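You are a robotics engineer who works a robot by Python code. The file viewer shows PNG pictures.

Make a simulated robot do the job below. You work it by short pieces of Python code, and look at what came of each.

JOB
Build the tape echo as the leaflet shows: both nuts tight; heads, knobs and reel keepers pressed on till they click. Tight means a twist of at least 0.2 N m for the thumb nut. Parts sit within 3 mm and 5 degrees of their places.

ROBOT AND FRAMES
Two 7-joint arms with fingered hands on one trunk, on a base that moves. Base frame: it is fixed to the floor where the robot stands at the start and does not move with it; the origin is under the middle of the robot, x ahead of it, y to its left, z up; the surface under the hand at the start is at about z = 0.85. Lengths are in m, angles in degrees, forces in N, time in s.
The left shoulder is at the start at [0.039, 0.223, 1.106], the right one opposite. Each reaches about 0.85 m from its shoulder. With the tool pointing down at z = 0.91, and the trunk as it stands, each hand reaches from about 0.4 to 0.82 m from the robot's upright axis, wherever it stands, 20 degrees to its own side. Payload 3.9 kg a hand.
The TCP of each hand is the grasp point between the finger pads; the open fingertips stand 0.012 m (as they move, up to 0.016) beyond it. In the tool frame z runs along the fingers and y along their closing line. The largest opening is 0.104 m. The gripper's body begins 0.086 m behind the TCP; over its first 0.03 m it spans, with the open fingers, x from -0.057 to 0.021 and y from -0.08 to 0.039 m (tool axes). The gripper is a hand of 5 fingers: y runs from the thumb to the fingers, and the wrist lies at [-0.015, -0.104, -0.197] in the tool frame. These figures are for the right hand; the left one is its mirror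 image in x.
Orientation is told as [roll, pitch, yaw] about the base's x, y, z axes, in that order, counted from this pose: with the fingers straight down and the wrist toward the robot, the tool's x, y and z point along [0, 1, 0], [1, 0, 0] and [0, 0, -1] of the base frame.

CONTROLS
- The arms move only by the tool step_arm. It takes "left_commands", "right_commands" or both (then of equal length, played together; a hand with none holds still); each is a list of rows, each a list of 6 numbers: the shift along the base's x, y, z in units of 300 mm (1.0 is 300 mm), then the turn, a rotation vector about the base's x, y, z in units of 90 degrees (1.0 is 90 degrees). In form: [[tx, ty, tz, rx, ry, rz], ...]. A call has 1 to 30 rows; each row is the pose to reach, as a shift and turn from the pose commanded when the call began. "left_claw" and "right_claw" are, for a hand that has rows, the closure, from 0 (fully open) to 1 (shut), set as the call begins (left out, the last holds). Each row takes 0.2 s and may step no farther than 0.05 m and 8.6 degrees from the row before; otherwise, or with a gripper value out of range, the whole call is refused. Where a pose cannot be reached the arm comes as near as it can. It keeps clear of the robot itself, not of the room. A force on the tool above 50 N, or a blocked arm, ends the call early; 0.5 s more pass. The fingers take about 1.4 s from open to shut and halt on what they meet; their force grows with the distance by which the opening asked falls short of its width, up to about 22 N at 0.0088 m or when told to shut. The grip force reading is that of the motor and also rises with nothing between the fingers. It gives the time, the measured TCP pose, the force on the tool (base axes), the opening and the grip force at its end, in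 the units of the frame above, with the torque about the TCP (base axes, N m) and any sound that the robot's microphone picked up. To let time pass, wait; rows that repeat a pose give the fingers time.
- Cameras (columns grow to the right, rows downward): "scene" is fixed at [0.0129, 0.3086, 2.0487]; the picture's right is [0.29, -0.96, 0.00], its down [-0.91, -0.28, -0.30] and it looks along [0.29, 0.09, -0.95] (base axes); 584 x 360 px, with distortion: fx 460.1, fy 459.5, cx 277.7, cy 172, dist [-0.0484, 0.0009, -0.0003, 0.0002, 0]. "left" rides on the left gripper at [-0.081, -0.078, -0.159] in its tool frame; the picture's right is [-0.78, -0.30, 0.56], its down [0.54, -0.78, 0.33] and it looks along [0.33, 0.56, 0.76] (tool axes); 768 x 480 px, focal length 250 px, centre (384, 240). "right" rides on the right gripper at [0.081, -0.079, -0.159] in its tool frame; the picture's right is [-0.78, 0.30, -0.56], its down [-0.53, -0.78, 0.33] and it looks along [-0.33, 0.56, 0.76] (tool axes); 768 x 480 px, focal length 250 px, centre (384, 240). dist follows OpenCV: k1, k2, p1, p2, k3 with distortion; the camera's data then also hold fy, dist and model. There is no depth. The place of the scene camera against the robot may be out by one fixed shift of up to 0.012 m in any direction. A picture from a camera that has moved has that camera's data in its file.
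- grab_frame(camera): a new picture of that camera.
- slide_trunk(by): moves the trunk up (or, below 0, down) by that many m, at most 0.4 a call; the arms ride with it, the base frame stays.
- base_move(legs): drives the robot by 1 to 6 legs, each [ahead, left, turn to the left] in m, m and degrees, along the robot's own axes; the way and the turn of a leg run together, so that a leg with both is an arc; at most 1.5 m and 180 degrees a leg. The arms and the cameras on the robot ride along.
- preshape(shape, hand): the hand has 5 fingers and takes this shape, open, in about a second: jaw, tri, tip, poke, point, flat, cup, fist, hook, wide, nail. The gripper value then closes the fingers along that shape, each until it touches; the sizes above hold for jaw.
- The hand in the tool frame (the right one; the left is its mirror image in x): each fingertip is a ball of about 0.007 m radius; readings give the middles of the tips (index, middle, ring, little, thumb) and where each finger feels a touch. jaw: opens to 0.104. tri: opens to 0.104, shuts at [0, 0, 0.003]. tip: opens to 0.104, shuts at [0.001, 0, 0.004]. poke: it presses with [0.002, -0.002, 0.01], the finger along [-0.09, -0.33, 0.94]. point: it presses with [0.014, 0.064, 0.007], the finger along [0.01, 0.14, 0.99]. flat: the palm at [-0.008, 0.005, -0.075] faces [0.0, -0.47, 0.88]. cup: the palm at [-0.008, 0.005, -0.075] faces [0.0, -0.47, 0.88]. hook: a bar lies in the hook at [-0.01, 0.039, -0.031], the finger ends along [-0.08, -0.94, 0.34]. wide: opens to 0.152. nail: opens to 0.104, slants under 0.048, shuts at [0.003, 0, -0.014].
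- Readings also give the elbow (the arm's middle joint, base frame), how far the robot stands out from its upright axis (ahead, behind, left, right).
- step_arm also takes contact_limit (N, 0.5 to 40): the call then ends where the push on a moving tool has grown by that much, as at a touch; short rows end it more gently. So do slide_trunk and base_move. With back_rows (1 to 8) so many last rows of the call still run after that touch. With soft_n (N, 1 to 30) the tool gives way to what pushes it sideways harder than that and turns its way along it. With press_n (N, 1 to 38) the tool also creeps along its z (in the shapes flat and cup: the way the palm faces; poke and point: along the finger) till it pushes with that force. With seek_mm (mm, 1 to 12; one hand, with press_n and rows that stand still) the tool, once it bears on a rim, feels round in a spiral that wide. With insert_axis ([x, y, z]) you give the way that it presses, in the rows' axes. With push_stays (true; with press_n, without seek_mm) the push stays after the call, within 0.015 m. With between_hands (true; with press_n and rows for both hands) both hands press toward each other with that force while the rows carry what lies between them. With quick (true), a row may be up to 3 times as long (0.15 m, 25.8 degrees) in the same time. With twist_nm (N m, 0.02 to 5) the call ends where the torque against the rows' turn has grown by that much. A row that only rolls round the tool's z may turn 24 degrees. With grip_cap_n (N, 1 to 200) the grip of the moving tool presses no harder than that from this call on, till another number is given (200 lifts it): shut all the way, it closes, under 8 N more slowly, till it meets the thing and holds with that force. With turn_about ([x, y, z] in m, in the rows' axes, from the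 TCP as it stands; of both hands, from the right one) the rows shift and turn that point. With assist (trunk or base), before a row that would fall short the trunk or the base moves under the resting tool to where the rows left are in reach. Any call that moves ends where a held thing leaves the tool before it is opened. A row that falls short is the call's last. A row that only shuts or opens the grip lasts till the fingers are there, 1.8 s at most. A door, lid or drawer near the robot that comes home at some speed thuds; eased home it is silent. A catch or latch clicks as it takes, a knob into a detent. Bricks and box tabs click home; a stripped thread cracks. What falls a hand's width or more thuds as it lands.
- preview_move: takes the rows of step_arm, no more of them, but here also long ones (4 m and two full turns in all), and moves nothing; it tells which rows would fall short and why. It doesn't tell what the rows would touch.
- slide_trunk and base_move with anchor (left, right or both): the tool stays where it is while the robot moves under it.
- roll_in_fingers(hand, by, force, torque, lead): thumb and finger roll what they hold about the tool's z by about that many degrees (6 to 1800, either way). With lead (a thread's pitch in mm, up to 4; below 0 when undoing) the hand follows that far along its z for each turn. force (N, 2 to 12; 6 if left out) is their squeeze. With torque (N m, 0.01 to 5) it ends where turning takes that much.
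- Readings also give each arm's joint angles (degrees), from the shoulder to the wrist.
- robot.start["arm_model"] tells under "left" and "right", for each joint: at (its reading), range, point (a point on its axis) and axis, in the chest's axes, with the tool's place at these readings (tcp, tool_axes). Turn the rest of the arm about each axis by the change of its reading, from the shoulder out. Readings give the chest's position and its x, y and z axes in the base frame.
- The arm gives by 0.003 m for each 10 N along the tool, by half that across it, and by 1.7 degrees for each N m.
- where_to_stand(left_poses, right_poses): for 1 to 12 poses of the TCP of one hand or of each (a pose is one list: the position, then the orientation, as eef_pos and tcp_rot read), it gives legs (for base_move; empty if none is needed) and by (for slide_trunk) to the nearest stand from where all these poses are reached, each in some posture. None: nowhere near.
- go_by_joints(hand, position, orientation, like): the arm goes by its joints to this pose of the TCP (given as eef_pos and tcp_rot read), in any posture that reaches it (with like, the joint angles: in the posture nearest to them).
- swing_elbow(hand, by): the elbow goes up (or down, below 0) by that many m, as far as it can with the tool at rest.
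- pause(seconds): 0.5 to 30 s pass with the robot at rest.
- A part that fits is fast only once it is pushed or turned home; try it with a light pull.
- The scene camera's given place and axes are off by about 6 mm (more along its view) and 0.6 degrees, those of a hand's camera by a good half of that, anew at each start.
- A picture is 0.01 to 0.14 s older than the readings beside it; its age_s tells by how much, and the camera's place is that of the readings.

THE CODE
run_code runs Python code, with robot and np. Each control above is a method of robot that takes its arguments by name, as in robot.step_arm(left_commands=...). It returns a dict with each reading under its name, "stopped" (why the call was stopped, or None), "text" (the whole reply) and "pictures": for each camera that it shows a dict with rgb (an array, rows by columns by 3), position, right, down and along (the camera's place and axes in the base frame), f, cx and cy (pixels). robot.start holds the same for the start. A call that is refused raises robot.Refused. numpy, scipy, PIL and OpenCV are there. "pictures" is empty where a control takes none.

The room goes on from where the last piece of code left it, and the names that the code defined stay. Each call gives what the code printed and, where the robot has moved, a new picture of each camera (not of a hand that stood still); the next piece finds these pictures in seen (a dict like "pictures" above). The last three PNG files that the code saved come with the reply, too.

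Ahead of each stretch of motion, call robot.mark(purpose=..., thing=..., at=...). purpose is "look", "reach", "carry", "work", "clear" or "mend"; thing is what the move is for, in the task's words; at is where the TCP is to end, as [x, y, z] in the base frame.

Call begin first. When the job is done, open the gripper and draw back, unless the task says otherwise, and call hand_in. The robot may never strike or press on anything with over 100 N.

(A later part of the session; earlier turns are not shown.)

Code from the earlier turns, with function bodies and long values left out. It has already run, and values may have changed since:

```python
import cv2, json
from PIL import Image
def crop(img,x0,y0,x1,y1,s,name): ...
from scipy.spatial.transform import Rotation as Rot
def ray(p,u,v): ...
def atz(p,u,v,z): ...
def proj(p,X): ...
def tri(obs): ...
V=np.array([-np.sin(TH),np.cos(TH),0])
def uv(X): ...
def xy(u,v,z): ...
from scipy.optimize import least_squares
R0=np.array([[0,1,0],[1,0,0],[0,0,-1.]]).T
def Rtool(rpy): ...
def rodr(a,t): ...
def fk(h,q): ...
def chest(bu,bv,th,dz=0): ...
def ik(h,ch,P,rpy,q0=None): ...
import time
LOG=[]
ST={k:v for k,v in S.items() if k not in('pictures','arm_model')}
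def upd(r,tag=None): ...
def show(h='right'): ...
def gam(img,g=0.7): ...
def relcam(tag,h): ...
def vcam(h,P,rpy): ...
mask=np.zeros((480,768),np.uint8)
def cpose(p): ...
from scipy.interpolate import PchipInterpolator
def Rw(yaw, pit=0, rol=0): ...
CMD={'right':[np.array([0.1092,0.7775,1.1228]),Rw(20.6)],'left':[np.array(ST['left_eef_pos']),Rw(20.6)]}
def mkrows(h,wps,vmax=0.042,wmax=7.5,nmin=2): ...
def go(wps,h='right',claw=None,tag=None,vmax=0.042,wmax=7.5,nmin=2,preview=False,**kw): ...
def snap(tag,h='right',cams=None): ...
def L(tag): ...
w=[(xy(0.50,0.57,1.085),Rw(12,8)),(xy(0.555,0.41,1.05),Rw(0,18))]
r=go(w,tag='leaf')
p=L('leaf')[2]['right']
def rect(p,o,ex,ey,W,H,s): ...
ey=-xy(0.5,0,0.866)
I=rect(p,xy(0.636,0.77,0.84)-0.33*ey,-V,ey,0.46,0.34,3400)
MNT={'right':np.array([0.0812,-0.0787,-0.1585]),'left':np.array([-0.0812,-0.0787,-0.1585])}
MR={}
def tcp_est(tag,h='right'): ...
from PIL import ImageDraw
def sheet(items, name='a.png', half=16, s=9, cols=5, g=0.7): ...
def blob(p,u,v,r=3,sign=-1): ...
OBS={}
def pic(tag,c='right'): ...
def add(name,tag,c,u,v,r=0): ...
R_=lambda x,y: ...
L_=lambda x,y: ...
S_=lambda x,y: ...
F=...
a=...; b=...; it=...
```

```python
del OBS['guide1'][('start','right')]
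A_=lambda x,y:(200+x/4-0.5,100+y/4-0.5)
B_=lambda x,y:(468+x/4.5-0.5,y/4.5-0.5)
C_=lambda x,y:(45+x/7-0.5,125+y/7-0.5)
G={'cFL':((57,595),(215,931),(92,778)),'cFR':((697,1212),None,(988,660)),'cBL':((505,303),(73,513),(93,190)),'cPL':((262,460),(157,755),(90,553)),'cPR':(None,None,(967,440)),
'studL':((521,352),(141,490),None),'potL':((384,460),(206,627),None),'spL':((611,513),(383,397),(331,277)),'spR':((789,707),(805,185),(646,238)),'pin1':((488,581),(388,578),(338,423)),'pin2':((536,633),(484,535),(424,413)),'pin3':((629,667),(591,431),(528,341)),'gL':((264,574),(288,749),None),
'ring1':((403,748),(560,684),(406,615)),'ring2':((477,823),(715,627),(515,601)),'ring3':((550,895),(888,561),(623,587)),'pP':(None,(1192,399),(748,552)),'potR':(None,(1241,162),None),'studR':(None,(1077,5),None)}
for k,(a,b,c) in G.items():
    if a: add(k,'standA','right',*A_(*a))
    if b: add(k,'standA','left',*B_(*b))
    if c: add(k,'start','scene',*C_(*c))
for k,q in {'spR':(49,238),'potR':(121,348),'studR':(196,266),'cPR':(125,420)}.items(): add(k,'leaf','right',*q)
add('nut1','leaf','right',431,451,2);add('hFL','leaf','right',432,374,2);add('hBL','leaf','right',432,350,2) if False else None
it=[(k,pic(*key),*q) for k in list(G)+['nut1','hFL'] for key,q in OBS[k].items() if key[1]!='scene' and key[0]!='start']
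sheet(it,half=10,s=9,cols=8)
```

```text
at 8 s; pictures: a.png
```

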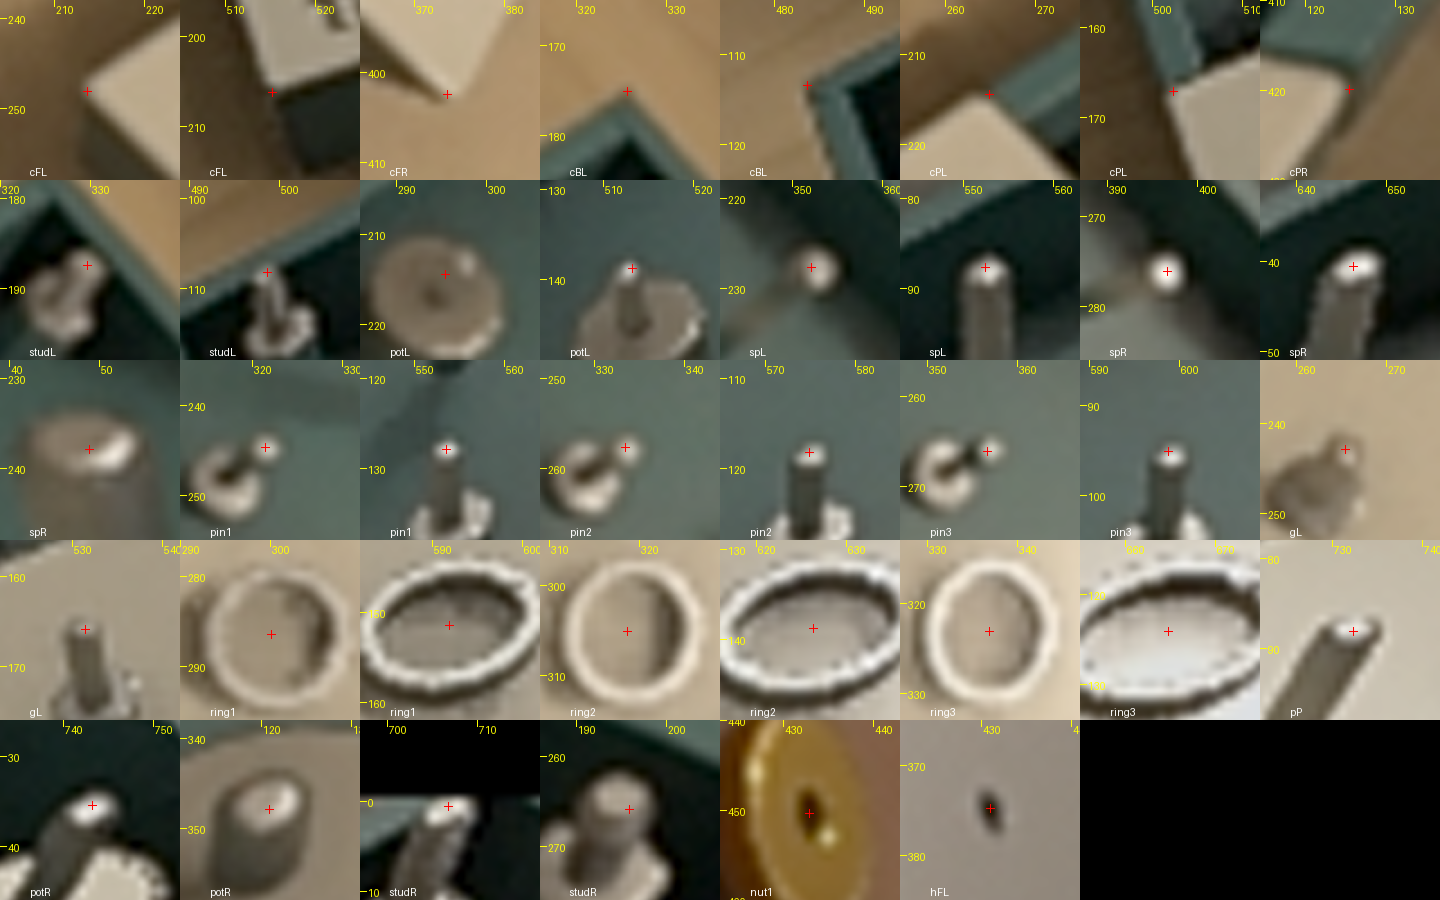

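```python
add('potL','standA','right',297.3,213.3);add('studR','leaf','right',195,264.3);add('potR','leaf','right',120.7,347.4);add('spR','leaf','right',48.2,237.4);add('cPR','leaf','right',125.3,418.3);add('cFR','standA','right',374.3,403);add('cFL','standA','right',213.3,248);add('nut1','leaf','right',433.2,450)
from scipy.sparse import lil_matrix
def prior(tag,h):
    t,st,pc=L(tag);a=np.array(st[h+'_eef_pos']);Ra=Rtool(st[h+'_tcp_rot']);c,C=cpose(pc[h]);Rb=C@MR[h].T
    R=Rot.from_matrix(np.array([Ra,Rb])).mean().as_matrix()
    return (a+c-R@MNT[h])/2,R
MERR={'right':np.zeros(6),'left':np.zeros(6),'scene':np.zeros(6)};VERR={};PT={}
_pr={}
def toolpose(tag,h='right',ve=None):
    if (tag,h) not in _pr: _pr[(tag,h)]=prior(tag,h)
    P,R=_pr[(tag,h)];ve=VERR.get((tag,h),np.zeros(6)) if ve is None else ve
    return P+ve[:3],Rot.from_rotvec(ve[3:]).as_matrix()@R
def cam(tag,h='right',me=None,ve=None):
    p=dict(pic(tag,h));me=MERR[h] if me is None else me
    if h=='scene':
        c,C=cpose(p);c=c+me[:3];C=Rot.from_rotvec(me[3:]).as_matrix()@C
    else:
        P,R=toolpose(tag,h,ve);c=P+R@(MNT[h]+me[:3]);C=R@Rot.from_rotvec(me[3:]).as_matrix()@MR[h]
    p.update(position=c,right=C[:,0],down=C[:,1],along=C[:,2]);return p
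SAMEZ=[['hBL','hFL','hML','hMR','hBR','hFR'],['spL','spR'],['pin1','pin2','pin3'],['ring1','ring2','ring3'],['cFL','cFR','cPL','cPR'],['studL','studR'],['potL','potR'],['nut1','nut2'],['reel1','reel2']]
def BA(verbose=True,sig=0.35):
    names=[k for k in OBS if len(OBS[k])>=2];views=sorted({key for k in names for key in OBS[k] if key[1]!='scene'});hs=['right','left','scene']
    for k in names:
        if k not in PT: PT[k]=tri([(cam(*key),*q) for key,q in OBS[k].items()])[0]
    x0=np.r_[np.concatenate([MERR[h] for h in hs]),np.concatenate([VERR.get(v,np.zeros(6)) for v in views]),np.concatenate([PT[k] for k in names])]
    nv=len(views);keys=sorted({key for k in names for key in OBS[k]});idx={key:[i for i,k in enumerate(names) if key in OBS[k]] for key in keys}
    Q={key:np.array([OBS[names[i]][key] for i in idx[key]]) for key in keys}
    sm=np.r_[[0.002]*3,[0.004]*3,[0.002]*3,[0.004]*3,[0.008]*3,[0.008]*3];sv=np.tile(np.r_[[0.0006]*3,[0.001]*3],nv)
    def f(x,ret=False):
        X=x[18+6*nv:].reshape(-1,3);out=[];D={}
        for key in keys:
            hi=hs.index(key[1]);ve=None if hi==2 else x[18+6*views.index(key):][:6]
            e=np.atleast_2d(proj(cam(*key,me=x[6*hi:6*hi+6],ve=ve),X[idx[key]]))-Q[key];D[key]=e
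            n=np.linalg.norm(e,axis=1,keepdims=True)/sig
            out.append((e/sig/(1+(n/2.5)**2)**0.25).ravel())
        if ret: return D
        for g in SAMEZ:
            z=np.array([X[names.index(k),2] for k in g if k in names])
            if len(z)>1: out.append((z-z.mean())/0.0002)
        return np.r_[np.concatenate(out),x[:18]/sm,x[18:18+6*nv]/sv]
    r=least_squares(f,x0,x_scale=1e-3,max_nfev=15);x=r.x
    for i,h in enumerate(hs): MERR[h]=x[6*i:6*i+6]
    for i,v in enumerate(views): VERR[v]=x[18+6*i:24+6*i]
    cov=np.linalg.inv(r.jac.T@r.jac);sd=np.sqrt(np.diag(cov))
    for i,k in enumerate(names): PT[k]=x[18+6*nv+3*i:][:3]
    D=f(x,True)
    for i,h in enumerate(hs): print(h,(MERR[h][:3]*1000).round(1),np.degrees(MERR[h][3:]).round(2),'sd',(sd[6*i:6*i+3]*1000).round(1))
    for key in keys:
        n=np.linalg.norm(D[key],axis=1)
        if verbose or n.max()>0.9: print(key,'rms',np.sqrt((n**2).mean()).round(2),[(names[i],e.round(1)) for i,e,m in zip(idx[key],D[key],n) if m>0.9],(VERR[key][:3]*1000).round(1) if key in VERR else '')
    if verbose:
        for i,k in enumerate(names): print(k,uv(PT[k]),(sd[18+6*nv+3*i:][:3]*1000).round(1))
t0=time.time();BA();print(time.time()-t0)
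```

```text
right [ 1.  -1.8  0.9] [ 0.22  0.23 -0.02] sd [1.5 1.4 1.4]
left [-0.5  0.6 -0.9] [-0.2   0.11  0.2 ] sd [1.5 1.4 1.4]
scene [ 0.3  1.9 -3.4] [-0.09  0.27 -0.13] sd [4.  3.8 2.4]
('leaf', 'right') rms 0.09 [] [ 0.   0.2 -0.2]
('standA', 'left') rms 0.24 [] [0.  0.1 0.3]
('standA', 'right') rms 0.27 [] [-0.1 -0.3 -0.2]
('standA', 'scene') rms 0.11 [] 
('start', 'left') rms 0.09 [] [-0.  -0.1 -0.2]
('start', 'right') rms 0.08 [] [0.  0.1 0.4]
('start', 'scene') rms 0.25 [] 
hBL [0.6949 0.176  0.8627] [2.2 1.9 1.7]
hFL [0.6128 0.1693 0.8627] [2.  1.8 1.6]
hML [0.6626 0.0944 0.8627] [2.2 1.8 1.7]
hMR [ 0.6681 -0.022   0.8627] [2.3 1.9 1.7]
hBR [ 0.708  -0.1006  0.8627] [2.5 2.  1.7]
hFR [ 0.6255 -0.1013  0.8627] [2.2 1.9 1.7]
nut1 [0.5132 0.1722 0.8657] [1.8 1.6 1.7]
yellow [0.4268 0.1581 0.8641] [1.8 1.6 2.2]
reel1 [0.4982 0.0266 0.8727] [2.  1.6 2.3]
reel2 [ 0.4495 -0.1902  0.8727] [2.1 2.  2.3]
white [ 0.4715 -0.0725  0.8672] [2.1 1.8 3. ]
orange [ 0.3435 -0.0342  0.869 ] [1.7 1.6 2.5]
blue [ 0.3482 -0.1428  0.8636] [1.8 2.  2.8]
nut2 [ 0.6071 -0.2578  0.8657] [2.4 2.1 1.7]
guide1 [0.3327 0.1059 0.8656] [1.8 1.6 6.7]
guide2 [ 0.42   -0.0853  0.8716] [1.9 1.8 2.8]
cFL [0.3567 0.8317 0.8888] [1.7 1.9 2. ]
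cFR [0.3778 0.502  0.8888] [1.7 1.7 2. ]
cBL [0.5868 0.8461 0.8896] [2.3 2.4 2.4]
cPL [0.4424 0.837  0.8888] [1.9 2.1 2. ]
cPR [0.4615 0.5085 0.8888] [1.7 1.6 2. ]
studL [0.5596 0.8174 0.9105] [2.2 2.3 2. ]
potL [0.4777 0.8085 0.908 ] [1.9 2.1 1.9]
spL [0.5293 0.7355 0.9293] [1.9 1.9 1.7]
spR [0.5367 0.6195 0.9293] [1.8 1.8 1.7]
pin1 [0.4859 0.7461 0.8863] [1.9 2.  1.9]
pin2 [0.4879 0.7151 0.8863] [1.9 1.9 1.9]
pin3 [0.5138 0.6761 0.8863] [2.  1.9 1.9]
gL [0.404  0.7947 0.9178] [1.9 1.9 2.6]
ring1 [0.408  0.7152 0.8964] [1.8 1.8 1.9]
ring2 [0.4104 0.675  0.8964] [1.8 1.7 1.9]
ring3 [0.4133 0.6347 0.8964] [1.8 1.7 1.9]
pP [0.4159 0.5821 0.9202] [1.9 1.6 2. ]
potR [0.4954 0.5395 0.908 ] [1.8 1.7 1.9]
studR [0.5777 0.542  0.9105] [2.1 1.8 1.9]
1.4965531826019287
at 8 s; pictures: none, as the robot has not moved
```

```python
W=uv(PT['white'])
robot.mark(purpose='reach',thing='white pulley',at=list(xy(W[0],W[1],0.865)))
r=upd(robot.preshape(shape='tip',hand='right'));print(r['right_fingertips'],r['right_grip_width'])
w=[(xy(0.55,0.17,1.02),Rw(-22,8)),(xy(W[0],W[1],0.935),Rw(-50))]
go(w,preview=True)
```

```text
[[0.0011, 0.0581, 0.0022], [-0.0091, -0.0041, -0.0467], [-0.0255, -0.0084, -0.0523], [-0.0378, -0.0087, -0.0565], [0.0004, -0.059, 0.0017]] 0.1033
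15 every row is in reach
right fingertips at the last pose, as now bent (base frame): [[0.517, 0.074, 0.932], [0.458, 0.095, 0.981], [0.446, 0.083, 0.988], [0.44, 0.073, 0.991], [0.414, 0.129, 0.933]]
at 9 s; pictures: scene
```

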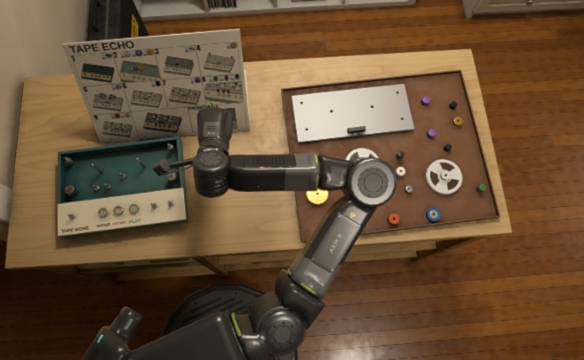

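```python
w=[(xy(0.55,0.17,1.02),Rw(-22,8)),(xy(W[0],W[1],0.92),Rw(-50))]
r=go(w,claw=0.58,tag='w_hov');print(r['right_fingertips'],r['right_joint angles'])
def check(tag,names=None,h='right',half=12,s=8,cols=7,name='a.png'):
    c=cam(tag,h);it=[]
    for k in (names or PT):
        q=proj(c,PT[k]);z=(PT[k]-c['position'])@c['along']
        if z>0.03 and 5<q[0]<763 and 5<q[1]<475 and (names or h!='right' or not mask[int(q[1]),int(q[0])]): it.append((k,c,*q))
    sheet(it,name,half=half,s=s,cols=cols);return {i[0]:np.round(i[2:],1) for i in it}
print(check('w_hov'))
crop(gam(pic('w_hov')['rgb']),290,170,530,370,5,'b.png')
```

```text
right t 13.2 uv [ 0.4708 -0.0716  0.9206] rot [0.1, -0.1, -29.0] F [0.0, 0.0, 0.6] T [0.03, -0.04, 0.0] w 0.0453 gf 0.1 stop None
[[0.0011, 0.029, 0.0027], [-0.0093, -0.0041, -0.0472], [-0.0248, -0.0076, -0.0557], [-0.0376, -0.0078, -0.0621], [-0.0001, -0.0299, 0.0029]] [120.5, 117.8, -99.6, 107.6, -128.9, 85.4, -122.6]
{'hMR': array([220.4, 113.5]), 'hBR': array([289.1,  87.8]), 'hFR': array([317.5, 152.4]), 'reel1': array([223.5, 313.7]), 'white': array([353.8, 294.5]), 'orange': array([379.8, 467. ]), 'blue': array([450.3, 376.7]), 'nut2': array([419., 159.])}
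at 13 s; pictures: scene, right, a.png, b.png
```

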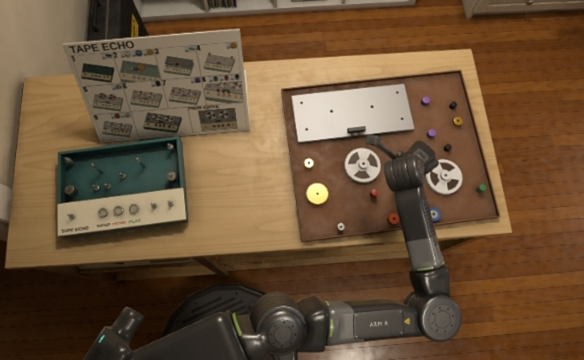

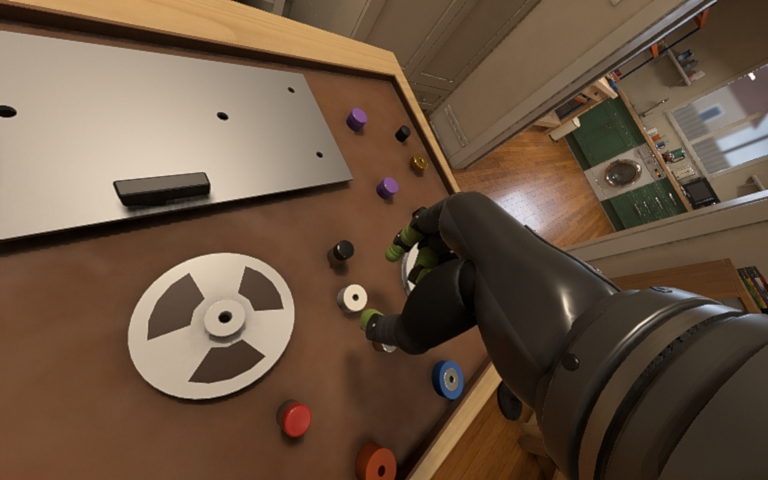

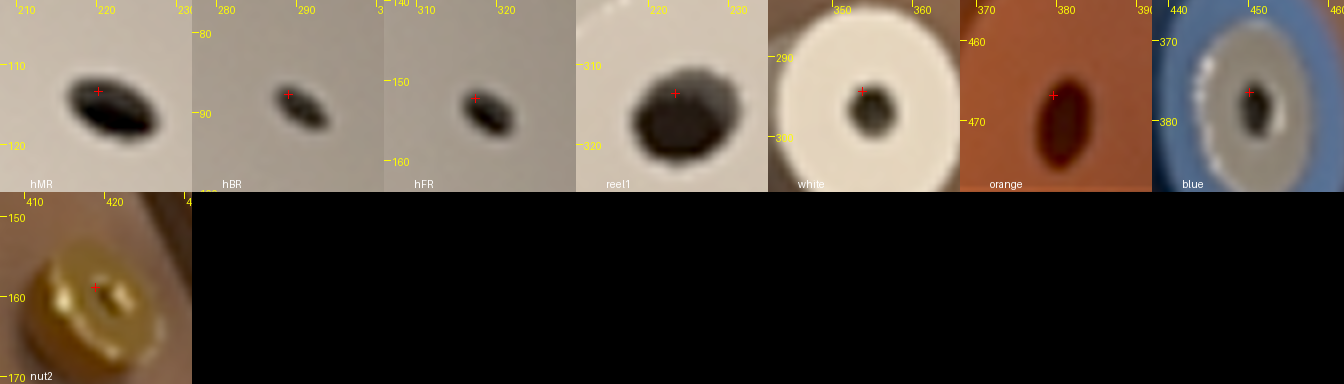

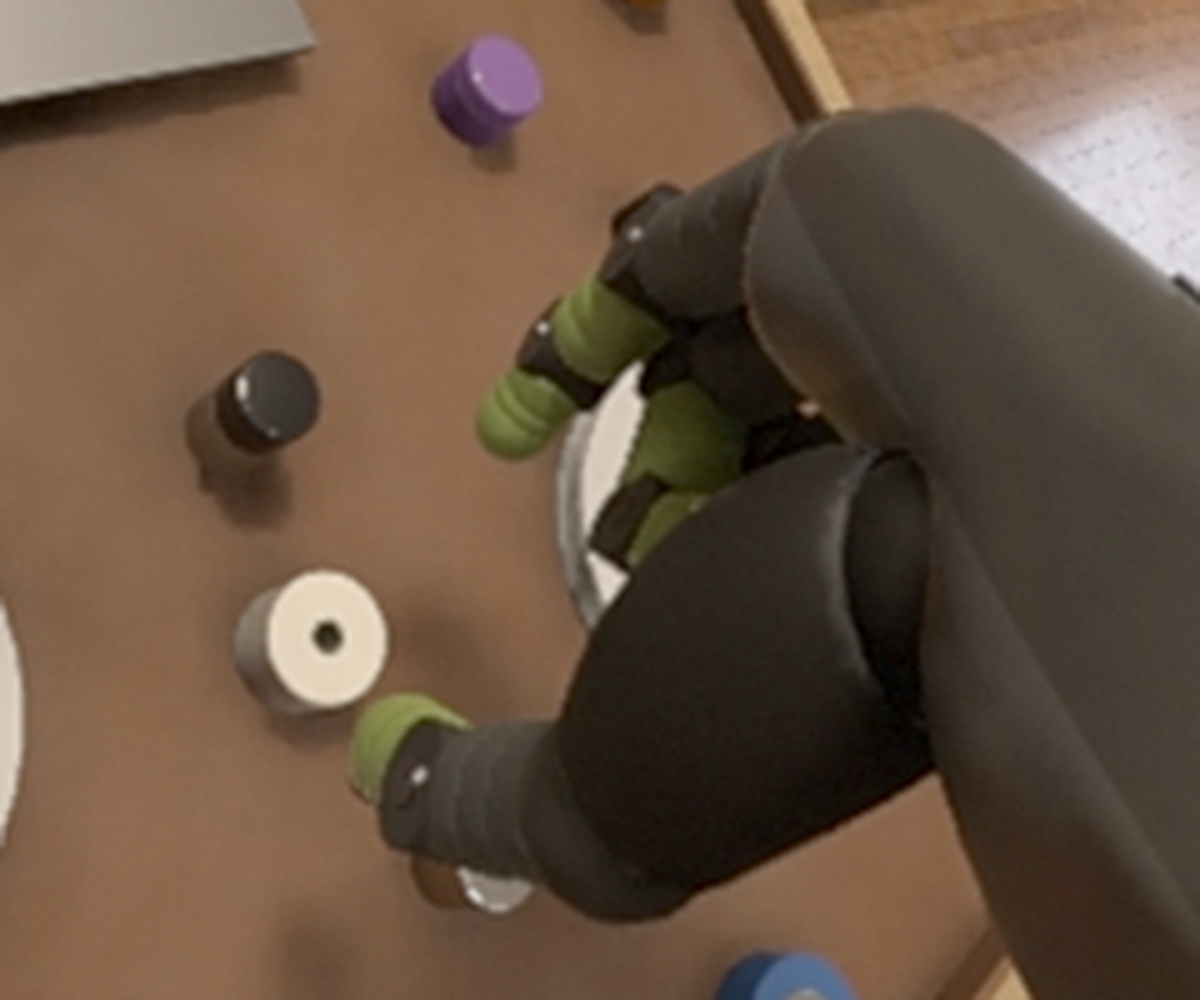

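```python
for k,q in {'hMR':(222.3,115.8),'hBR':(290.8,89.6),'hFR':(319.2,154.6),'reel1':(224.8,316.5),'white':(355.1,296.7),'orange':(381.1,470.5),'blue':(451.1,378.8),'nut2':(420.8,160.3)}.items(): add(k,'w_hov','right',*q)
add('hML','w_hov','right',6.5,110.5)
def ring(X,r,n=48,a0=0,a1=360):
    a=np.radians(np.linspace(a0,a1,n,endpoint=(a1-a0<360)));return X+r*np.c_[np.cos(a),np.sin(a),0*a]
from scipy.ndimage import map_coordinates
def edges(c,q,nrm,w=2.0):
    I=np.asarray(c['rgb']).astype(float);ts=np.arange(-w-0.5,w+0.51,0.25);out=[];st=[]
    pts=q[:,None,:]+ts[None,:,None]*nrm[:,None,:]
    x0,y0=np.maximum(np.floor(pts.reshape(-1,2).min(0)).astype(int)-4,0);x1,y1=np.ceil(pts.reshape(-1,2).max(0)).astype(int)+5
    prof=np.stack([map_coordinates(I[y0:y1,x0:x1,k],[pts[...,1]-y0,pts[...,0]-x0],order=3,mode='nearest') for k in range(3)],-1)
    g=np.linalg.norm(prof[:,4:]-prof[:,:-4],axis=2);tt=ts[2:-2]
    for i in range(len(q)):
        j=np.argmax(g[i]*np.exp(-(tt/(1.5*w))**2));j=min(max(j,1),len(tt)-2);a,b,d=g[i,j-1:j+2];den=a-2*b+d
        out.append(tt[j]+(0.125*np.clip((a-d)/den,-2,2) if den<0 else 0));st.append(b)
    return q+np.array(out)[:,None]*nrm,np.array(st)
def fitc(c,X,r,fixr=False,ws=(3,2,1.2),a0=0,a1=360,keep=None,fixxy=False):
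    # fit a level circle at the height of X; returns centre, radius, edge points
    X=np.array(X,float)
    for w in ws:
        P=ring(X,r,60,a0,a1);q=proj(c,P);q2=proj(c,ring(X,r,60,a0+1,a1+1));t=q2-q;n=np.c_[t[:,1],-t[:,0]];n/=np.linalg.norm(n,axis=1,keepdims=True)
        ok=(q[:,0]>3)&(q[:,0]<c['rgb'].shape[1]-4)&(q[:,1]>3)&(q[:,1]<c['rgb'].shape[0]-4)
        if keep is not None: ok&=keep(q)
        e,st=edges(c,q[ok],n[ok],w);Wp=np.array([atz(c,*p,X[2]) for p in e]);wt=np.clip(st/np.median(st),0,1)
        f=lambda x:wt*(np.hypot(Wp[:,0]-x[0],Wp[:,1]-x[1])-(r if fixr else x[2]))*1000
        s=least_squares(f,[X[0],X[1],r],loss='cauchy',f_scale=0.25,x_scale=1e-3);X[:2]=s.x[:2]
        if not fixr: r=s.x[2]
    return X,r,e
BA(False)
for k in F: print(k,uv(PT[k]))
c=cam('w_hov');it=[]
for k,r0 in [('white',.0125),('reel1',.012),('blue',.019),('orange',.015),('nut2',.013),('hMR',.003),('white',.003),('reel1',.003)]:
    X,r,e=fitc(c,PT[k],r0);print(k,uv(X),r*2000);it.append((k,c,*proj(c,X),[proj(c,ring(X,r,30))]+[proj(c,ring(np.r_[X[:2],z],r,30)) for z in (0.853,)]))
sheet(it,half=28,s=6,cols=4)
```

```text
right [ 1.8 -2.6  0.3] [ 0.44  0.2  -0.08] sd [1.2 1.1 1.3]
left [ 0.1 -0.5 -1.1] [-0.09  0.09  0.2 ] sd [1.3 1.2 1.4]
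scene [-0.1  2.3 -4.5] [-0.11  0.34 -0.11] sd [4.  3.7 2.4]
hBL [0.6921 0.1771 0.8631]
hFL [0.6104 0.1704 0.8631]
hML [0.6603 0.095  0.8631]
hMR [ 0.6654 -0.0205  0.8631]
hBR [ 0.7052 -0.0989  0.8631]
hFR [ 0.6227 -0.0997  0.8631]
nut1 [0.5108 0.1733 0.8668]
yellow [0.4245 0.1592 0.8654]
reel1 [0.496  0.0282 0.8733]
reel2 [ 0.4474 -0.1886  0.8733]
white [ 0.4693 -0.071   0.8678]
orange [ 0.3415 -0.0325  0.8708]
blue [ 0.3461 -0.1414  0.8641]
nut2 [ 0.6043 -0.2557  0.8668]
guide1 [0.3308 0.107  0.8659]
guide2 [ 0.4179 -0.0838  0.8722]
white [ 0.469  -0.071   0.8678] 24.39670951571044
reel1 [0.4957 0.0282 0.8733] 23.484682732418225
blue [ 0.3459 -0.1415  0.8641] 36.24038863072543
orange [ 0.3414 -0.0322  0.8708] 28.18598117505248
nut2 [ 0.604  -0.2539  0.8668] 24.584165527439623
hMR [ 0.6655 -0.0204  0.8631] 8.250288454370313
white [ 0.469  -0.0709  0.8678] 6.08778591109736
reel1 [0.496  0.0282 0.8733] 7.697683953080546
at 13 s; pictures: a.png
```

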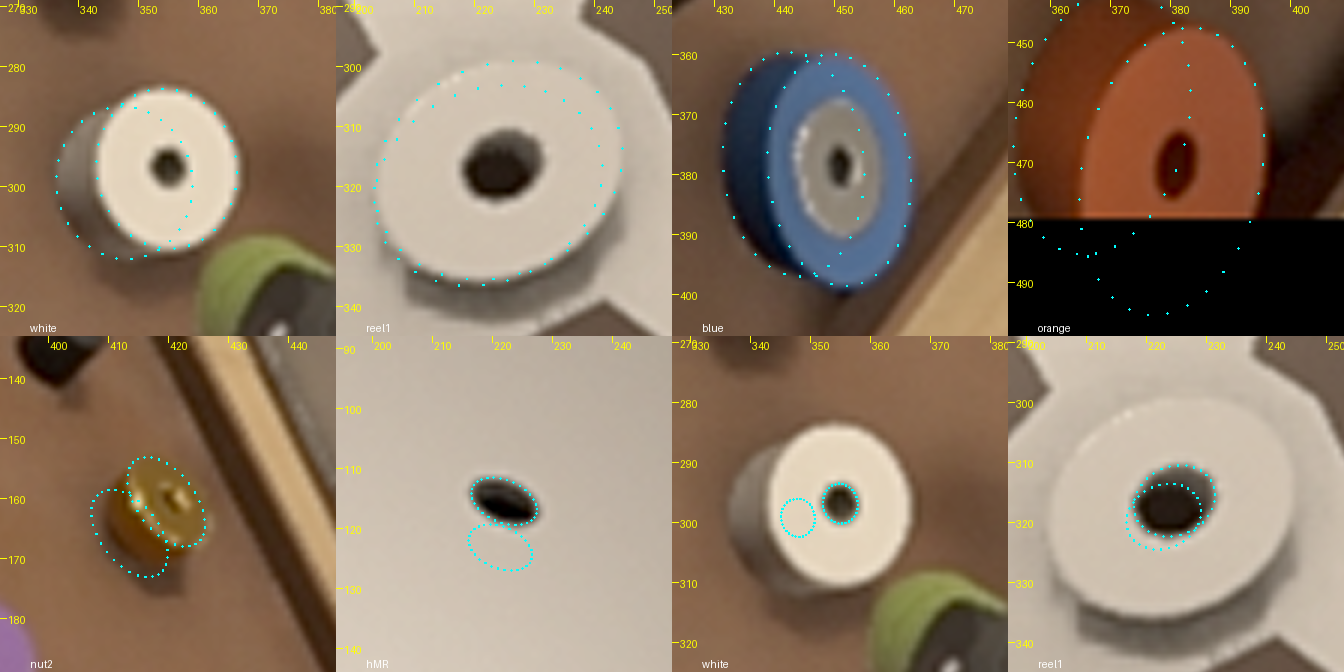

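```python
def tcam(tag=None,h='right'):
    me=MERR[h];C=Rot.from_rotvec(me[3:]).as_matrix()@MR[h];p=dict(pic(tag,h)) if tag else dict(f=250.1,cx=384.,cy=240.)
    p.update(position=MNT[h]+me[:3],right=C[:,0],down=C[:,1],along=C[:,2]);return p
def ball(c,X,r):
    d=X-c['position'];d/=np.linalg.norm(d);a=np.cross(d,[0,0,1.]);a/=np.linalg.norm(a);b=np.cross(d,a);t=np.linspace(0,6.283,24,endpoint=False)
    return proj(c,X+r*(np.outer(np.cos(t),a)+np.outer(np.sin(t),b)))
c=tcam('w_hov');ft=np.array(L('w_hov')[1]['right_fingertips'])
sheet([('tips',c,395,285,[ball(c,ft[0],0.007),ball(c,ft[4],0.007),ball(c,ft[1],0.007)]+[proj(c,np.array([[0,y,z] for y in np.arange(-0.02,0.05,0.005)])) for z in (0,-0.02)])],half=60,s=9)
```

```text
at 13 s; pictures: a.png
```

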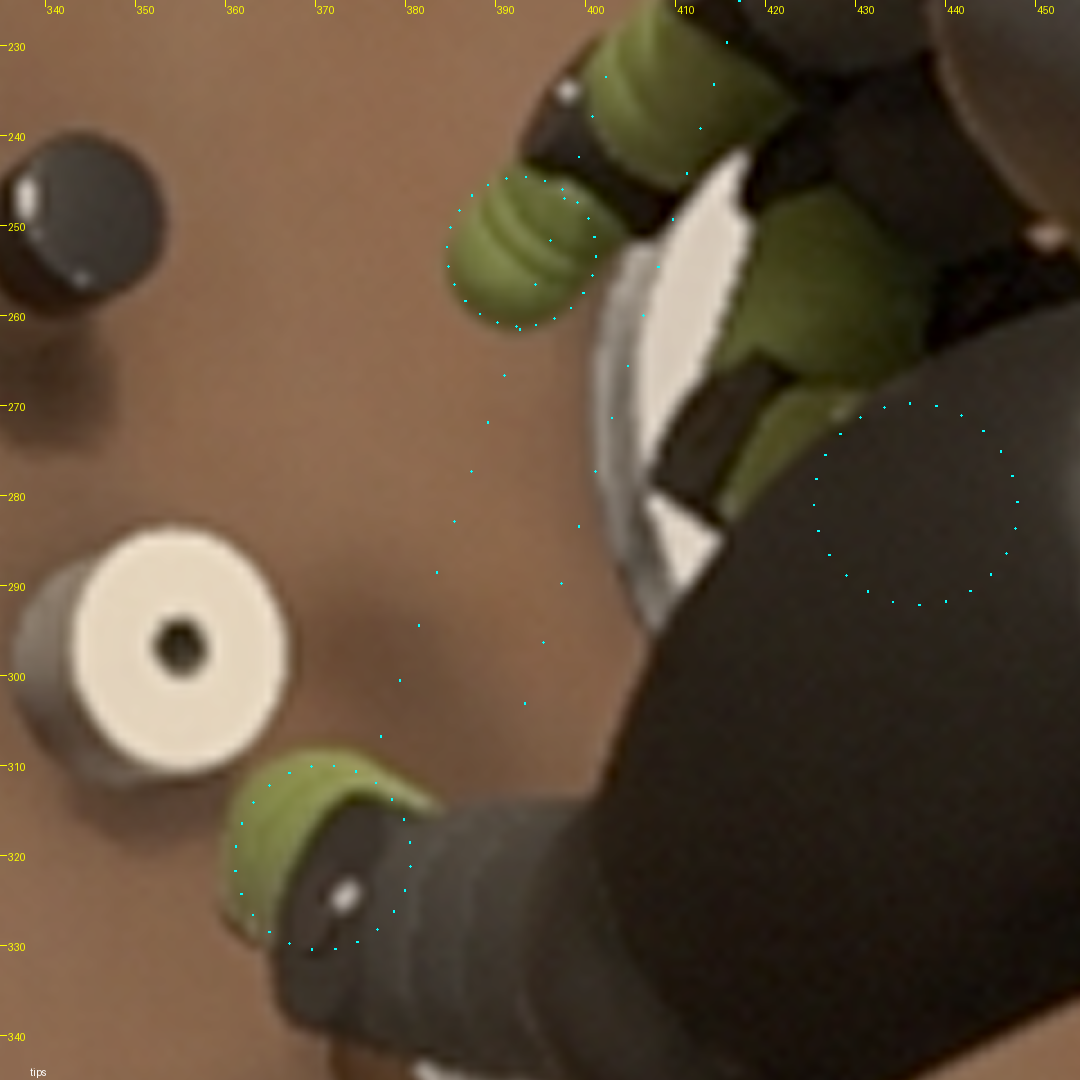

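```python
ZT=0.8535
def sync(tag,h='right'):
    P,R=toolpose(tag,h);d=P-CMD[h][0];CMD[h][0]=P.copy()
    print('sync',(uv(d)*1000).round(1),'rot err',np.degrees((Rot.from_matrix(R@R0.T)*CMD[h][1].inv()).as_rotvec()).round(2))
def Rm(h='right',R=None): return (CMD[h][1] if R is None else R).as_matrix()@R0
PIN=np.array([0.0006,0.0002,0])
def grip(claw=1.0,cap=200,h='right',tag=None,n=1,**kw):
    r=robot.step_arm(**{h+'_commands':[[0]*6]*n,h+'_claw':claw},grip_cap_n=cap,**kw);upd(r);show(h)
    print([l for l in r['text'].split('\n') if any(w in l for w in('touch','sound','fingertips','stop')) and not l.startswith('left' if h=='right' else 'right')])
    if tag: snap(tag,h)
    return r
sync('w_hov')
X=xy(0.4691,-0.071,0.8668)-Rm()@PIN
r=go([(X+[0,0,0.02],None),(X,None)],vmax=0.015,contact_limit=3)
r=grip(1.0,15,tag='w_grip');print(r['text'])
c=tcam('w_grip');ft=np.array(r['right_fingertips'])
sheet([('g',c,385,285,[ball(c,ft[0],0.007),ball(c,ft[4],0.008),proj(c,ring(np.array([0.0006,0.0002,-0.001]),0.012,30))])],half=40,s=9)
```

```text
sync [ 0.2  1.  -0.1] rot err [ 0.14 -0.08  0.07]
right t 15.8 uv [ 0.4684 -0.0728  0.8675] rot [0.1, -0.1, -29.0] F [-0.1, 0.1, 0.0] T [0.01, 0.02, 0.0] w 0.0453 gf 0.1 stop None
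right t 17.7 uv [ 0.4682 -0.0729  0.8677] rot [0.1, -0.1, -29.0] F [0.0, 0.6, -0.9] T [-0.01, -0.01, 0.0] w 0.0205 gf 14.4 stop None
['right_fingertips: [[-0.0003, 0.0159, 0.0031], [-0.0088, -0.0037, -0.0492], [-0.0256, -0.007, -0.0574], [-0.0359, -0.0077, -0.0623], [-0.0004, -0.0163, 0.0021]]', 'right_touch: [[0.0015, 0.0112, 0.0034], -, -, -, [0.0004, -0.0106, 0.0022]]']
clock: 17.7
left_eef_pos: [-0.1621, 0.9188, 1.1562]
left_tcp_rot: [0.0, 0.1, 41.6]
left_ft_force: [-0.7, 0.0, -0.2]
left_mean force: [-0.01, -0.17, -0.1]
left_wrist_torque: [0.0, 0.02, 0.01]
left_grip_width: 0.1035
left_gripper_force: 0.1
left_shape: jaw
left_fingertips: [[-0.0056, 0.058, 0.0035], [0.0116, 0.0585, 0.0041], [0.0277, 0.0601, -0.0002], [0.043, 0.0562, -0.0187], [-0.0006, -0.0592, 0.0017]]
left_joint angles: [28.6, 109.3, 21.5, 123.3, 109.2, -85.0, 38.5]
left_elbow: [-0.5239, 0.8535, 1.2183]
right_eef_pos: [0.4632, 0.0997, 0.8677]
right_tcp_rot: [0.1, -0.1, -29.0]
right_ft_force: [0.0, 0.6, -0.9]
right_mean force: [-0.12, 0.01, 0.02]
right_wrist_torque: [-0.01, -0.01, 0.0]
right_grip_width: 0.0205
right_gripper_force: 14.4
right_shape: tip
right_fingertips: [[-0.0003, 0.0159, 0.0031], [-0.0088, -0.0037, -0.0492], [-0.0256, -0.007, -0.0574], [-0.0359, -0.0077, -0.0623], [-0.0004, -0.0163, 0.0021]]
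right_touch: [[0.0015, 0.0112, 0.0034], -, -, -, [0.0004, -0.0106, 0.0022]]
right_joint angles: [120.1, 119.9, -109.0, 107.6, -132.9, 77.2, -118.3]
right_elbow: [0.0962, 0.0029, 1.0381]
right joints allow a turn about the tool's z of: [310.0, -40.0]
trunk travel left (down, up): [-0.225, 0.166]
robot x, y, heading: [-0.1788, 0.4517, 41.6]
stands out: [0.4, 0.406, 0.607, 0.734]
chest position: [-0.18, 0.4477, 1.1091]
chest axes: [[0.7439, 0.6609, -0.0992], [-0.6641, 0.7476, 0.0006], [0.0746, 0.0654, 0.9951]]
at 18 s; pictures: scene, right, a.png
```

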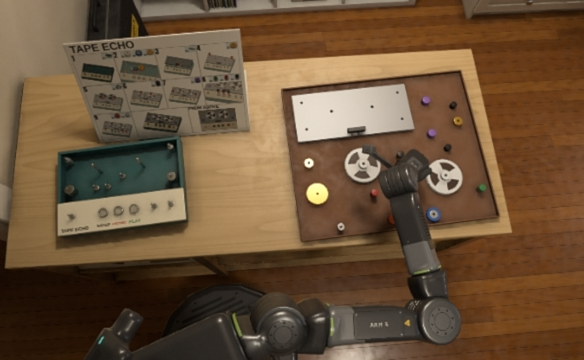

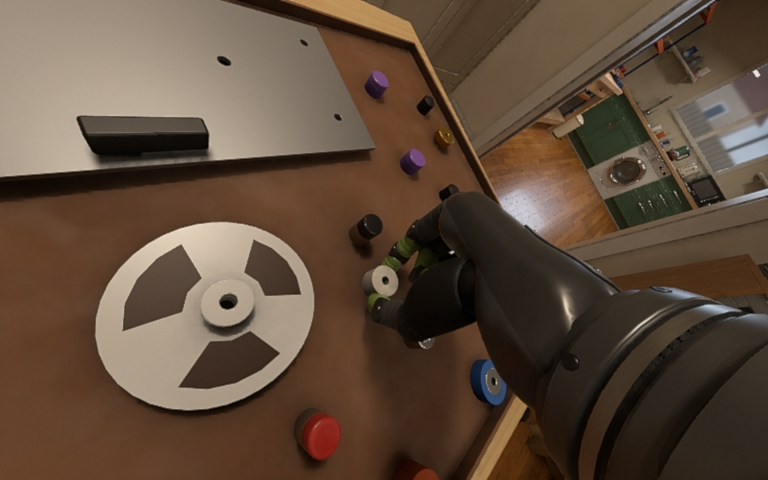

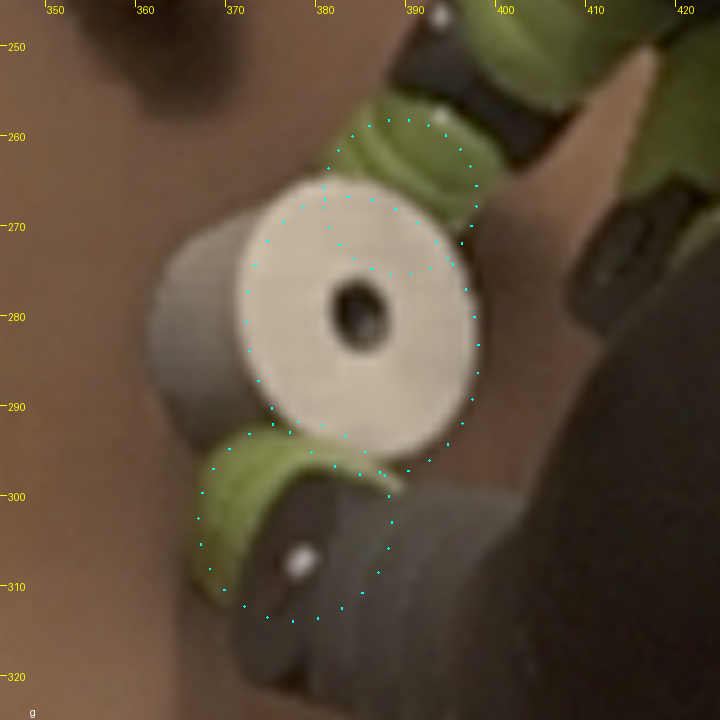

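```python
def addfit(tag,items,h='right',half=24,s=6,cols=5,name='a.png',ws=(3,2,1.2)):
    c=cam(tag,h);it=[]
    for k,r0 in items:
        X,r,e=fitc(c,PT[k],r0,ws=ws);q=proj(c,X);add(k,tag,h,*q);print(k,(uv(X-PT[k])*1000).round(1),round(r*2000,1))
        it.append((k,c,*q,[proj(c,ring(X,r,30)),q]))
    sheet(it,name,half=half,s=s,cols=cols)
addfit('w_grip',[('hMR',.004),('hFR',.004),('hBR',.004),('reel1',.0118),('blue',.018)])
BA(False)
for k in ['white','blue','yellow','pin1','pin2','pin3','spL','spR']: print(k,uv(PT[k]))
p1=uv(PT['pin1'])
for yw in (80,95,105):
    go([(CMD['right'][0]+[0,0,0.07],None),(xy(0.55,0.28,1.0),Rw(10)),(xy(p1[0],p1[1],0.97),Rw(yw)),(xy(p1[0],p1[1],0.88),Rw(yw))],preview=True)
ch=(np.array(ST['chest position']),np.array(ST['chest axes']).T)
for yw in (60,80,95,105): print(yw,*[np.round(a,2) for a in ik('right',ch,xy(p1[0],p1[1],0.88),[0,0,21+yw])])
```

```text
hMR [ 0.6 -1.   0. ] 8.2
hFR [ 0.6 -1.2  0. ] 7.1
hBR [ 0.6 -1.2  0. ] 6.8
reel1 [-0.3 -0.9  0. ] 23.4
blue [-0.4 -1.2  0. ] 36.2
right [ 1.8 -2.9  0.3] [ 0.45  0.16 -0.07] sd [1.1 1.  1.3]
left [-0.1 -0.7 -1. ] [-0.09  0.07  0.21] sd [1.3 1.2 1.4]
scene [ 0.   2.2 -4.7] [-0.12  0.35 -0.12] sd [4.  3.7 2.3]
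white [ 0.4689 -0.0712  0.8681]
blue [ 0.3457 -0.1415  0.8643]
yellow [0.4242 0.159  0.8656]
pin1 [0.4831 0.7456 0.887 ]
pin2 [0.4851 0.7147 0.887 ]
pin3 [0.5109 0.6758 0.887 ]
spL [0.5265 0.7351 0.9298]
spR [0.534  0.6194 0.9298]
27 right hand would fall short: row 24, 25, 26, 27 (row 24: joint 7 at its end (1 is at the shoulder); short by 0.012 m and 1.0 degrees; another posture of the arm reaches the last pose; with assist the robot looks for a place from which the rows are in reach)
right fingertips at the last pose, as now bent (base frame): [[0.18, 0.883, 0.877], [0.193, 0.866, 0.929], [0.209, 0.866, 0.937], [0.22, 0.867, 0.943], [0.186, 0.852, 0.878]]
27 right hand would fall short: row 21, 22, 23, 24, 25, 26, 27 (row 21: joint 7 at its end (1 is at the shoulder); short by 0.006 m and 1.0 degrees; another posture of the arm reaches the last pose; with assist the robot looks for a place from which the rows are in reach)
right fingertips at the last pose, as now bent (base frame): [[0.176, 0.882, 0.877], [0.193, 0.868, 0.929], [0.209, 0.872, 0.937], [0.219, 0.876, 0.943], [0.19, 0.853, 0.878]]
28 right hand would fall short: row 21, 22, 23, 24, 25, 26, 27, 28 (row 21: joint 7 at its end (1 is at the shoulder); short by 0.03 m and 6.0 degrees; another posture of the arm reaches the last pose; with assist the robot looks for a place from which the rows are in reach)
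right fingertips at the last pose, as now bent (base frame): [[0.174, 0.881, 0.877], [0.193, 0.87, 0.929], [0.208, 0.877, 0.937], [0.217, 0.882, 0.943], [0.193, 0.855, 0.878]]
60 [  99.72   12.92 -100.77   84.26 -108.9    50.46 -138.51] 0.0 33.49 [0.43 0.35 1.12]
80 [  99.15   13.89 -100.48   79.17  -90.01   44.46 -172.  ] 3.26 0.0 [0.43 0.34 1.12]
95 [ 105.61   14.22 -110.16   87.51  -90.     34.81 -172.  ] 57.82 0.0 [0.43 0.34 1.15]
105 [ 112.1    12.29 -120.18   92.4   -90.     24.2  -172.  ] 92.15 0.0 [0.42 0.35 1.19]
at 18 s; pictures: scene, a.png
```

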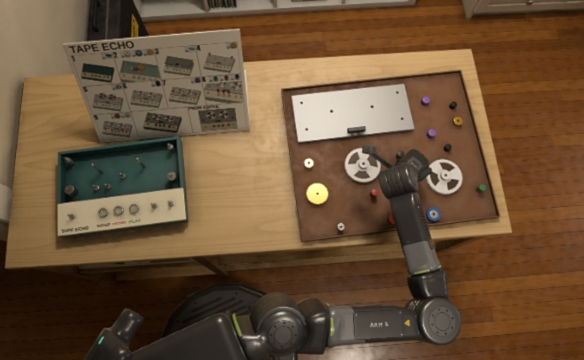

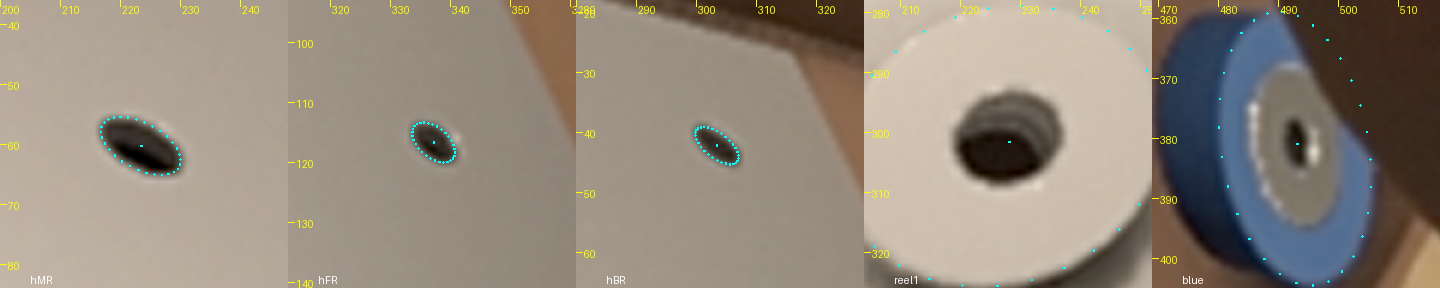

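```python
# rough hand model in the tool frame for clearance checks: (a, b, radius)
def handmodel(half,shape='tip'):
    C=[((0.0005,half+.007,.003),(0.002,half+.026,-.018),.008),((0.002,half+.026,-.018),(0.004,0.6*half+.030,-.045),.009),((0.004,0.6*half+.030,-.045),(0.008,.028,-.09),.011),
       ((0,-half-.008,.003),(0,-half*0.9-.020,-.025),.009),((0,-half*0.9-.020,-.025),(0,-half*0.6-.032,-.06),.012),((0,-half*0.6-.032,-.06),(0,-.035,-.11),.018)]
    for x0,x1,z,yy in((-.009,-.011,-.028,.032),(-.026,-.029,-.036,.029),(-.038,-.044,-.041,.025)):
        C+=[((x0,-.005,z-.021),(x0,.002,z),.008),((x0,.002,z),(x1,yy,z),.0085),((x1,yy,z),(x1-.002,.02,z-.05),.01)]
    P=[];r=[]
    for a,b,rad in C:
        for t in np.linspace(0,1,8): P.append(np.array(a)*(1-t)+np.array(b)*t);r.append(rad)
    return np.array(P),np.array(r)
def cyl_d(P,c,rad,ztop):
    dh=np.maximum(np.hypot(P[:,0]-c[0],P[:,1]-c[1])-rad,0);dz=np.maximum(P[:,2]-ztop,0);return np.hypot(dh,dz)
def clear(X,R,half,obst):
    P,r=handmodel(half);Wp=X+P@(R.as_matrix()@R0).T;o={}
    for k,(c,rad,zt) in obst.items(): o[k]=round(1000*(cyl_d(Wp,c,rad,zt)-r).min(),1)
    e=PT['cPR']-PT['cPL'];e/=np.linalg.norm(e);n=np.array([-e[1],e[0],0]);dh=np.maximum((Wp-PT['cPL'])@n,0);dz=np.maximum(Wp[:,2]-PT['cPL'][2],0)
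    o['panel']=round(1000*(np.hypot(dh,dz)-r).min(),1);return o
ob={k:(PT[k],rad,PT[k][2]) for k,rad in(('spL',.003),('spR',.003),('potL',.003),('pin2',.0025),('pin3',.0025))}
for yw,ro in((72,0),(60,-20),(70,-20),(80,-20),(70,-25)):
    R=Rw(yw,0,ro);X=np.r_[PT['pin1'][:2],0.879]
    print('white',yw,ro,clear(X,R,0.012,ob),clear(X,R,0.016,ob),*[np.round(a,1) for a in ik('right',ch,X,R.as_euler('xyz',degrees=True))[:3]])
ob['white']=(PT['pin1'],.012,.881);del ob['pin2']
for yw,ro in((-30,0),(-20,0),(-10,0),(0,0),(0,15),(-10,15),(50,-25),(60,-25)):
    R=Rw(yw,0,ro);X=np.r_[PT['pin2'][:2],0.877]
    print('blue',yw,ro,clear(X,R,0.018,ob),*[np.round(a,1) for a in ik('right',ch,X,R.as_euler('xyz',degrees=True))[:3]])
c=cam('standA','left');it=[]
for k in('pin1','pin2','pin3'):
    it.append((k,c,*proj(c,PT[k]-[0,0,0.01]),[proj(c,ring(np.r_[PT[k][:2],0.869],0.007,20)),proj(c,ring(PT[k],0.0025,10))]))
sheet(it,half=16,s=12)
```

```text
white 72 0 {'spL': np.float64(-5.5), 'spR': np.float64(88.4), 'potL': np.float64(18.9), 'pin2': np.float64(0.7), 'pin3': np.float64(43.3), 'panel': np.float64(18.4)} {'spL': np.float64(-5.5), 'spR': np.float64(87.0), 'potL': np.float64(17.0), 'pin2': np.float64(0.0), 'pin3': np.float64(41.8), 'panel': np.float64(17.3)} [  97.8   14.   -98.5   81.2  -99.3   47.3 -159. ] 0.0 13.0
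white 60 -20 {'spL': np.float64(6.8), 'spR': np.float64(109.7), 'potL': np.float64(11.8), 'pin2': np.float64(5.7), 'pin3': np.float64(52.3), 'panel': np.float64(6.9)} {'spL': np.float64(6.8), 'spR': np.float64(109.7), 'potL': np.float64(10.8), 'pin2': np.float64(4.8), 'pin3': np.float64(50.8), 'panel': np.float64(5.5)} [ 104.4    5.  -107.5   87.1 -122.9   61.3 -129.7] 0.0 28.0
white 70 -20 {'spL': np.float64(10.0), 'spR': np.float64(106.7), 'potL': np.float64(10.1), 'pin2': np.float64(2.7), 'pin3': np.float64(49.4), 'panel': np.float64(10.1)} {'spL': np.float64(10.0), 'spR': np.float64(104.9), 'potL': np.float64(8.4), 'pin2': np.float64(0.7), 'pin3': np.float64(47.1), 'panel': np.float64(8.9)} [ 105.1    7.8 -108.4   88.7 -120.9   53.4 -139. ] 0.0 30.8
white 80 -20 {'spL': np.float64(11.9), 'spR': np.float64(99.1), 'potL': np.float64(10.8), 'pin2': np.float64(-0.0), 'pin3': np.float64(46.1), 'panel': np.float64(14.0)} {'spL': np.float64(11.9), 'spR': np.float64(97.6), 'potL': np.float64(7.8), 'pin2': np.float64(-2.7), 'pin3': np.float64(43.9), 'panel': np.float64(13.3)} [ 106.7    9.9 -110.8   89.1 -115.9   44.5 -149.9] 0.0 22.1
white 70 -25 {'spL': np.float64(14.7), 'spR': np.float64(108.6), 'potL': np.float64(8.0), 'pin2': np.float64(2.5), 'pin3': np.float64(49.2), 'panel': np.float64(8.1)} {'spL': np.float64(14.7), 'spR': np.float64(106.4), 'potL': np.float64(6.0), 'pin2': np.float64(0.5), 'pin3': np.float64(46.9), 'panel': np.float64(6.9)} [ 105.7    6.  -109.8   89.9 -125.4   56.5 -136.3] 0.0 29.0
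blue -30 0 {'spL': np.float64(21.5), 'spR': np.float64(53.5), 'potL': np.float64(60.8), 'pin3': np.float64(11.3), 'white': np.float64(6.3), 'panel': np.float64(2.3)} [ 105.9   -8.9 -111.4   67.7 -101.9   94.6  -54.1] 0.0 14.1
blue -20 0 {'spL': np.float64(15.1), 'spR': np.float64(47.8), 'potL': np.float64(67.8), 'pin3': np.float64(13.5), 'white': np.float64(10.5), 'panel': np.float64(-0.2)} [ 106.3   -5.6 -110.7   73.8 -106.    90.6  -59.6] 0.0 17.4
blue -10 0 {'spL': np.float64(8.8), 'spR': np.float64(44.4), 'potL': np.float64(74.8), 'pin3': np.float64(16.2), 'white': np.float64(14.5), 'panel': np.float64(-1.8)} [ 106.3   -2.1 -109.9   79.2 -110.2   86.4  -65.7] 0.0 20.9
blue 0 0 {'spL': np.float64(2.0), 'spR': np.float64(43.6), 'potL': np.float64(81.7), 'pin3': np.float64(17.2), 'white': np.float64(18.2), 'panel': np.float64(-2.5)} [ 105.9    1.5 -108.7   83.6 -114.2   82.1  -72.6] 0.0 24.5
blue 0 15 {'spL': np.float64(11.1), 'spR': np.float64(30.0), 'potL': np.float64(81.8), 'pin3': np.float64(7.3), 'white': np.float64(17.6), 'panel': np.float64(-3.0)} [ 103.4   10.7 -106.7   94.9 -124.7   74.1  -60.5] 0.0 33.7
blue -10 15 {'spL': np.float64(17.0), 'spR': np.float64(35.8), 'potL': np.float64(77.2), 'pin3': np.float64(7.4), 'white': np.float64(13.8), 'panel': np.float64(-2.9)} [ 105.3    6.4 -109.1   92.3 -120.9   79.   -51.1] 0.0 29.4
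blue 50 -25 {'spL': np.float64(2.3), 'spR': np.float64(81.0), 'potL': np.float64(37.0), 'pin3': np.float64(33.9), 'white': np.float64(0.9), 'panel': np.float64(-0.7)} [ 103.4    4.8 -107.    90.6 -127.7   73.9 -121. ] 0.0 27.8
blue 60 -25 {'spL': np.float64(1.1), 'spR': np.float64(82.4), 'potL': np.float64(34.5), 'pin3': np.float64(29.4), 'white': np.float64(-4.4), 'panel': np.float64(1.7)} [ 105.9    7.8 -109.9   94.  -127.4   64.7 -126.6] 0.0 30.8
at 18 s; pictures: a.png
```

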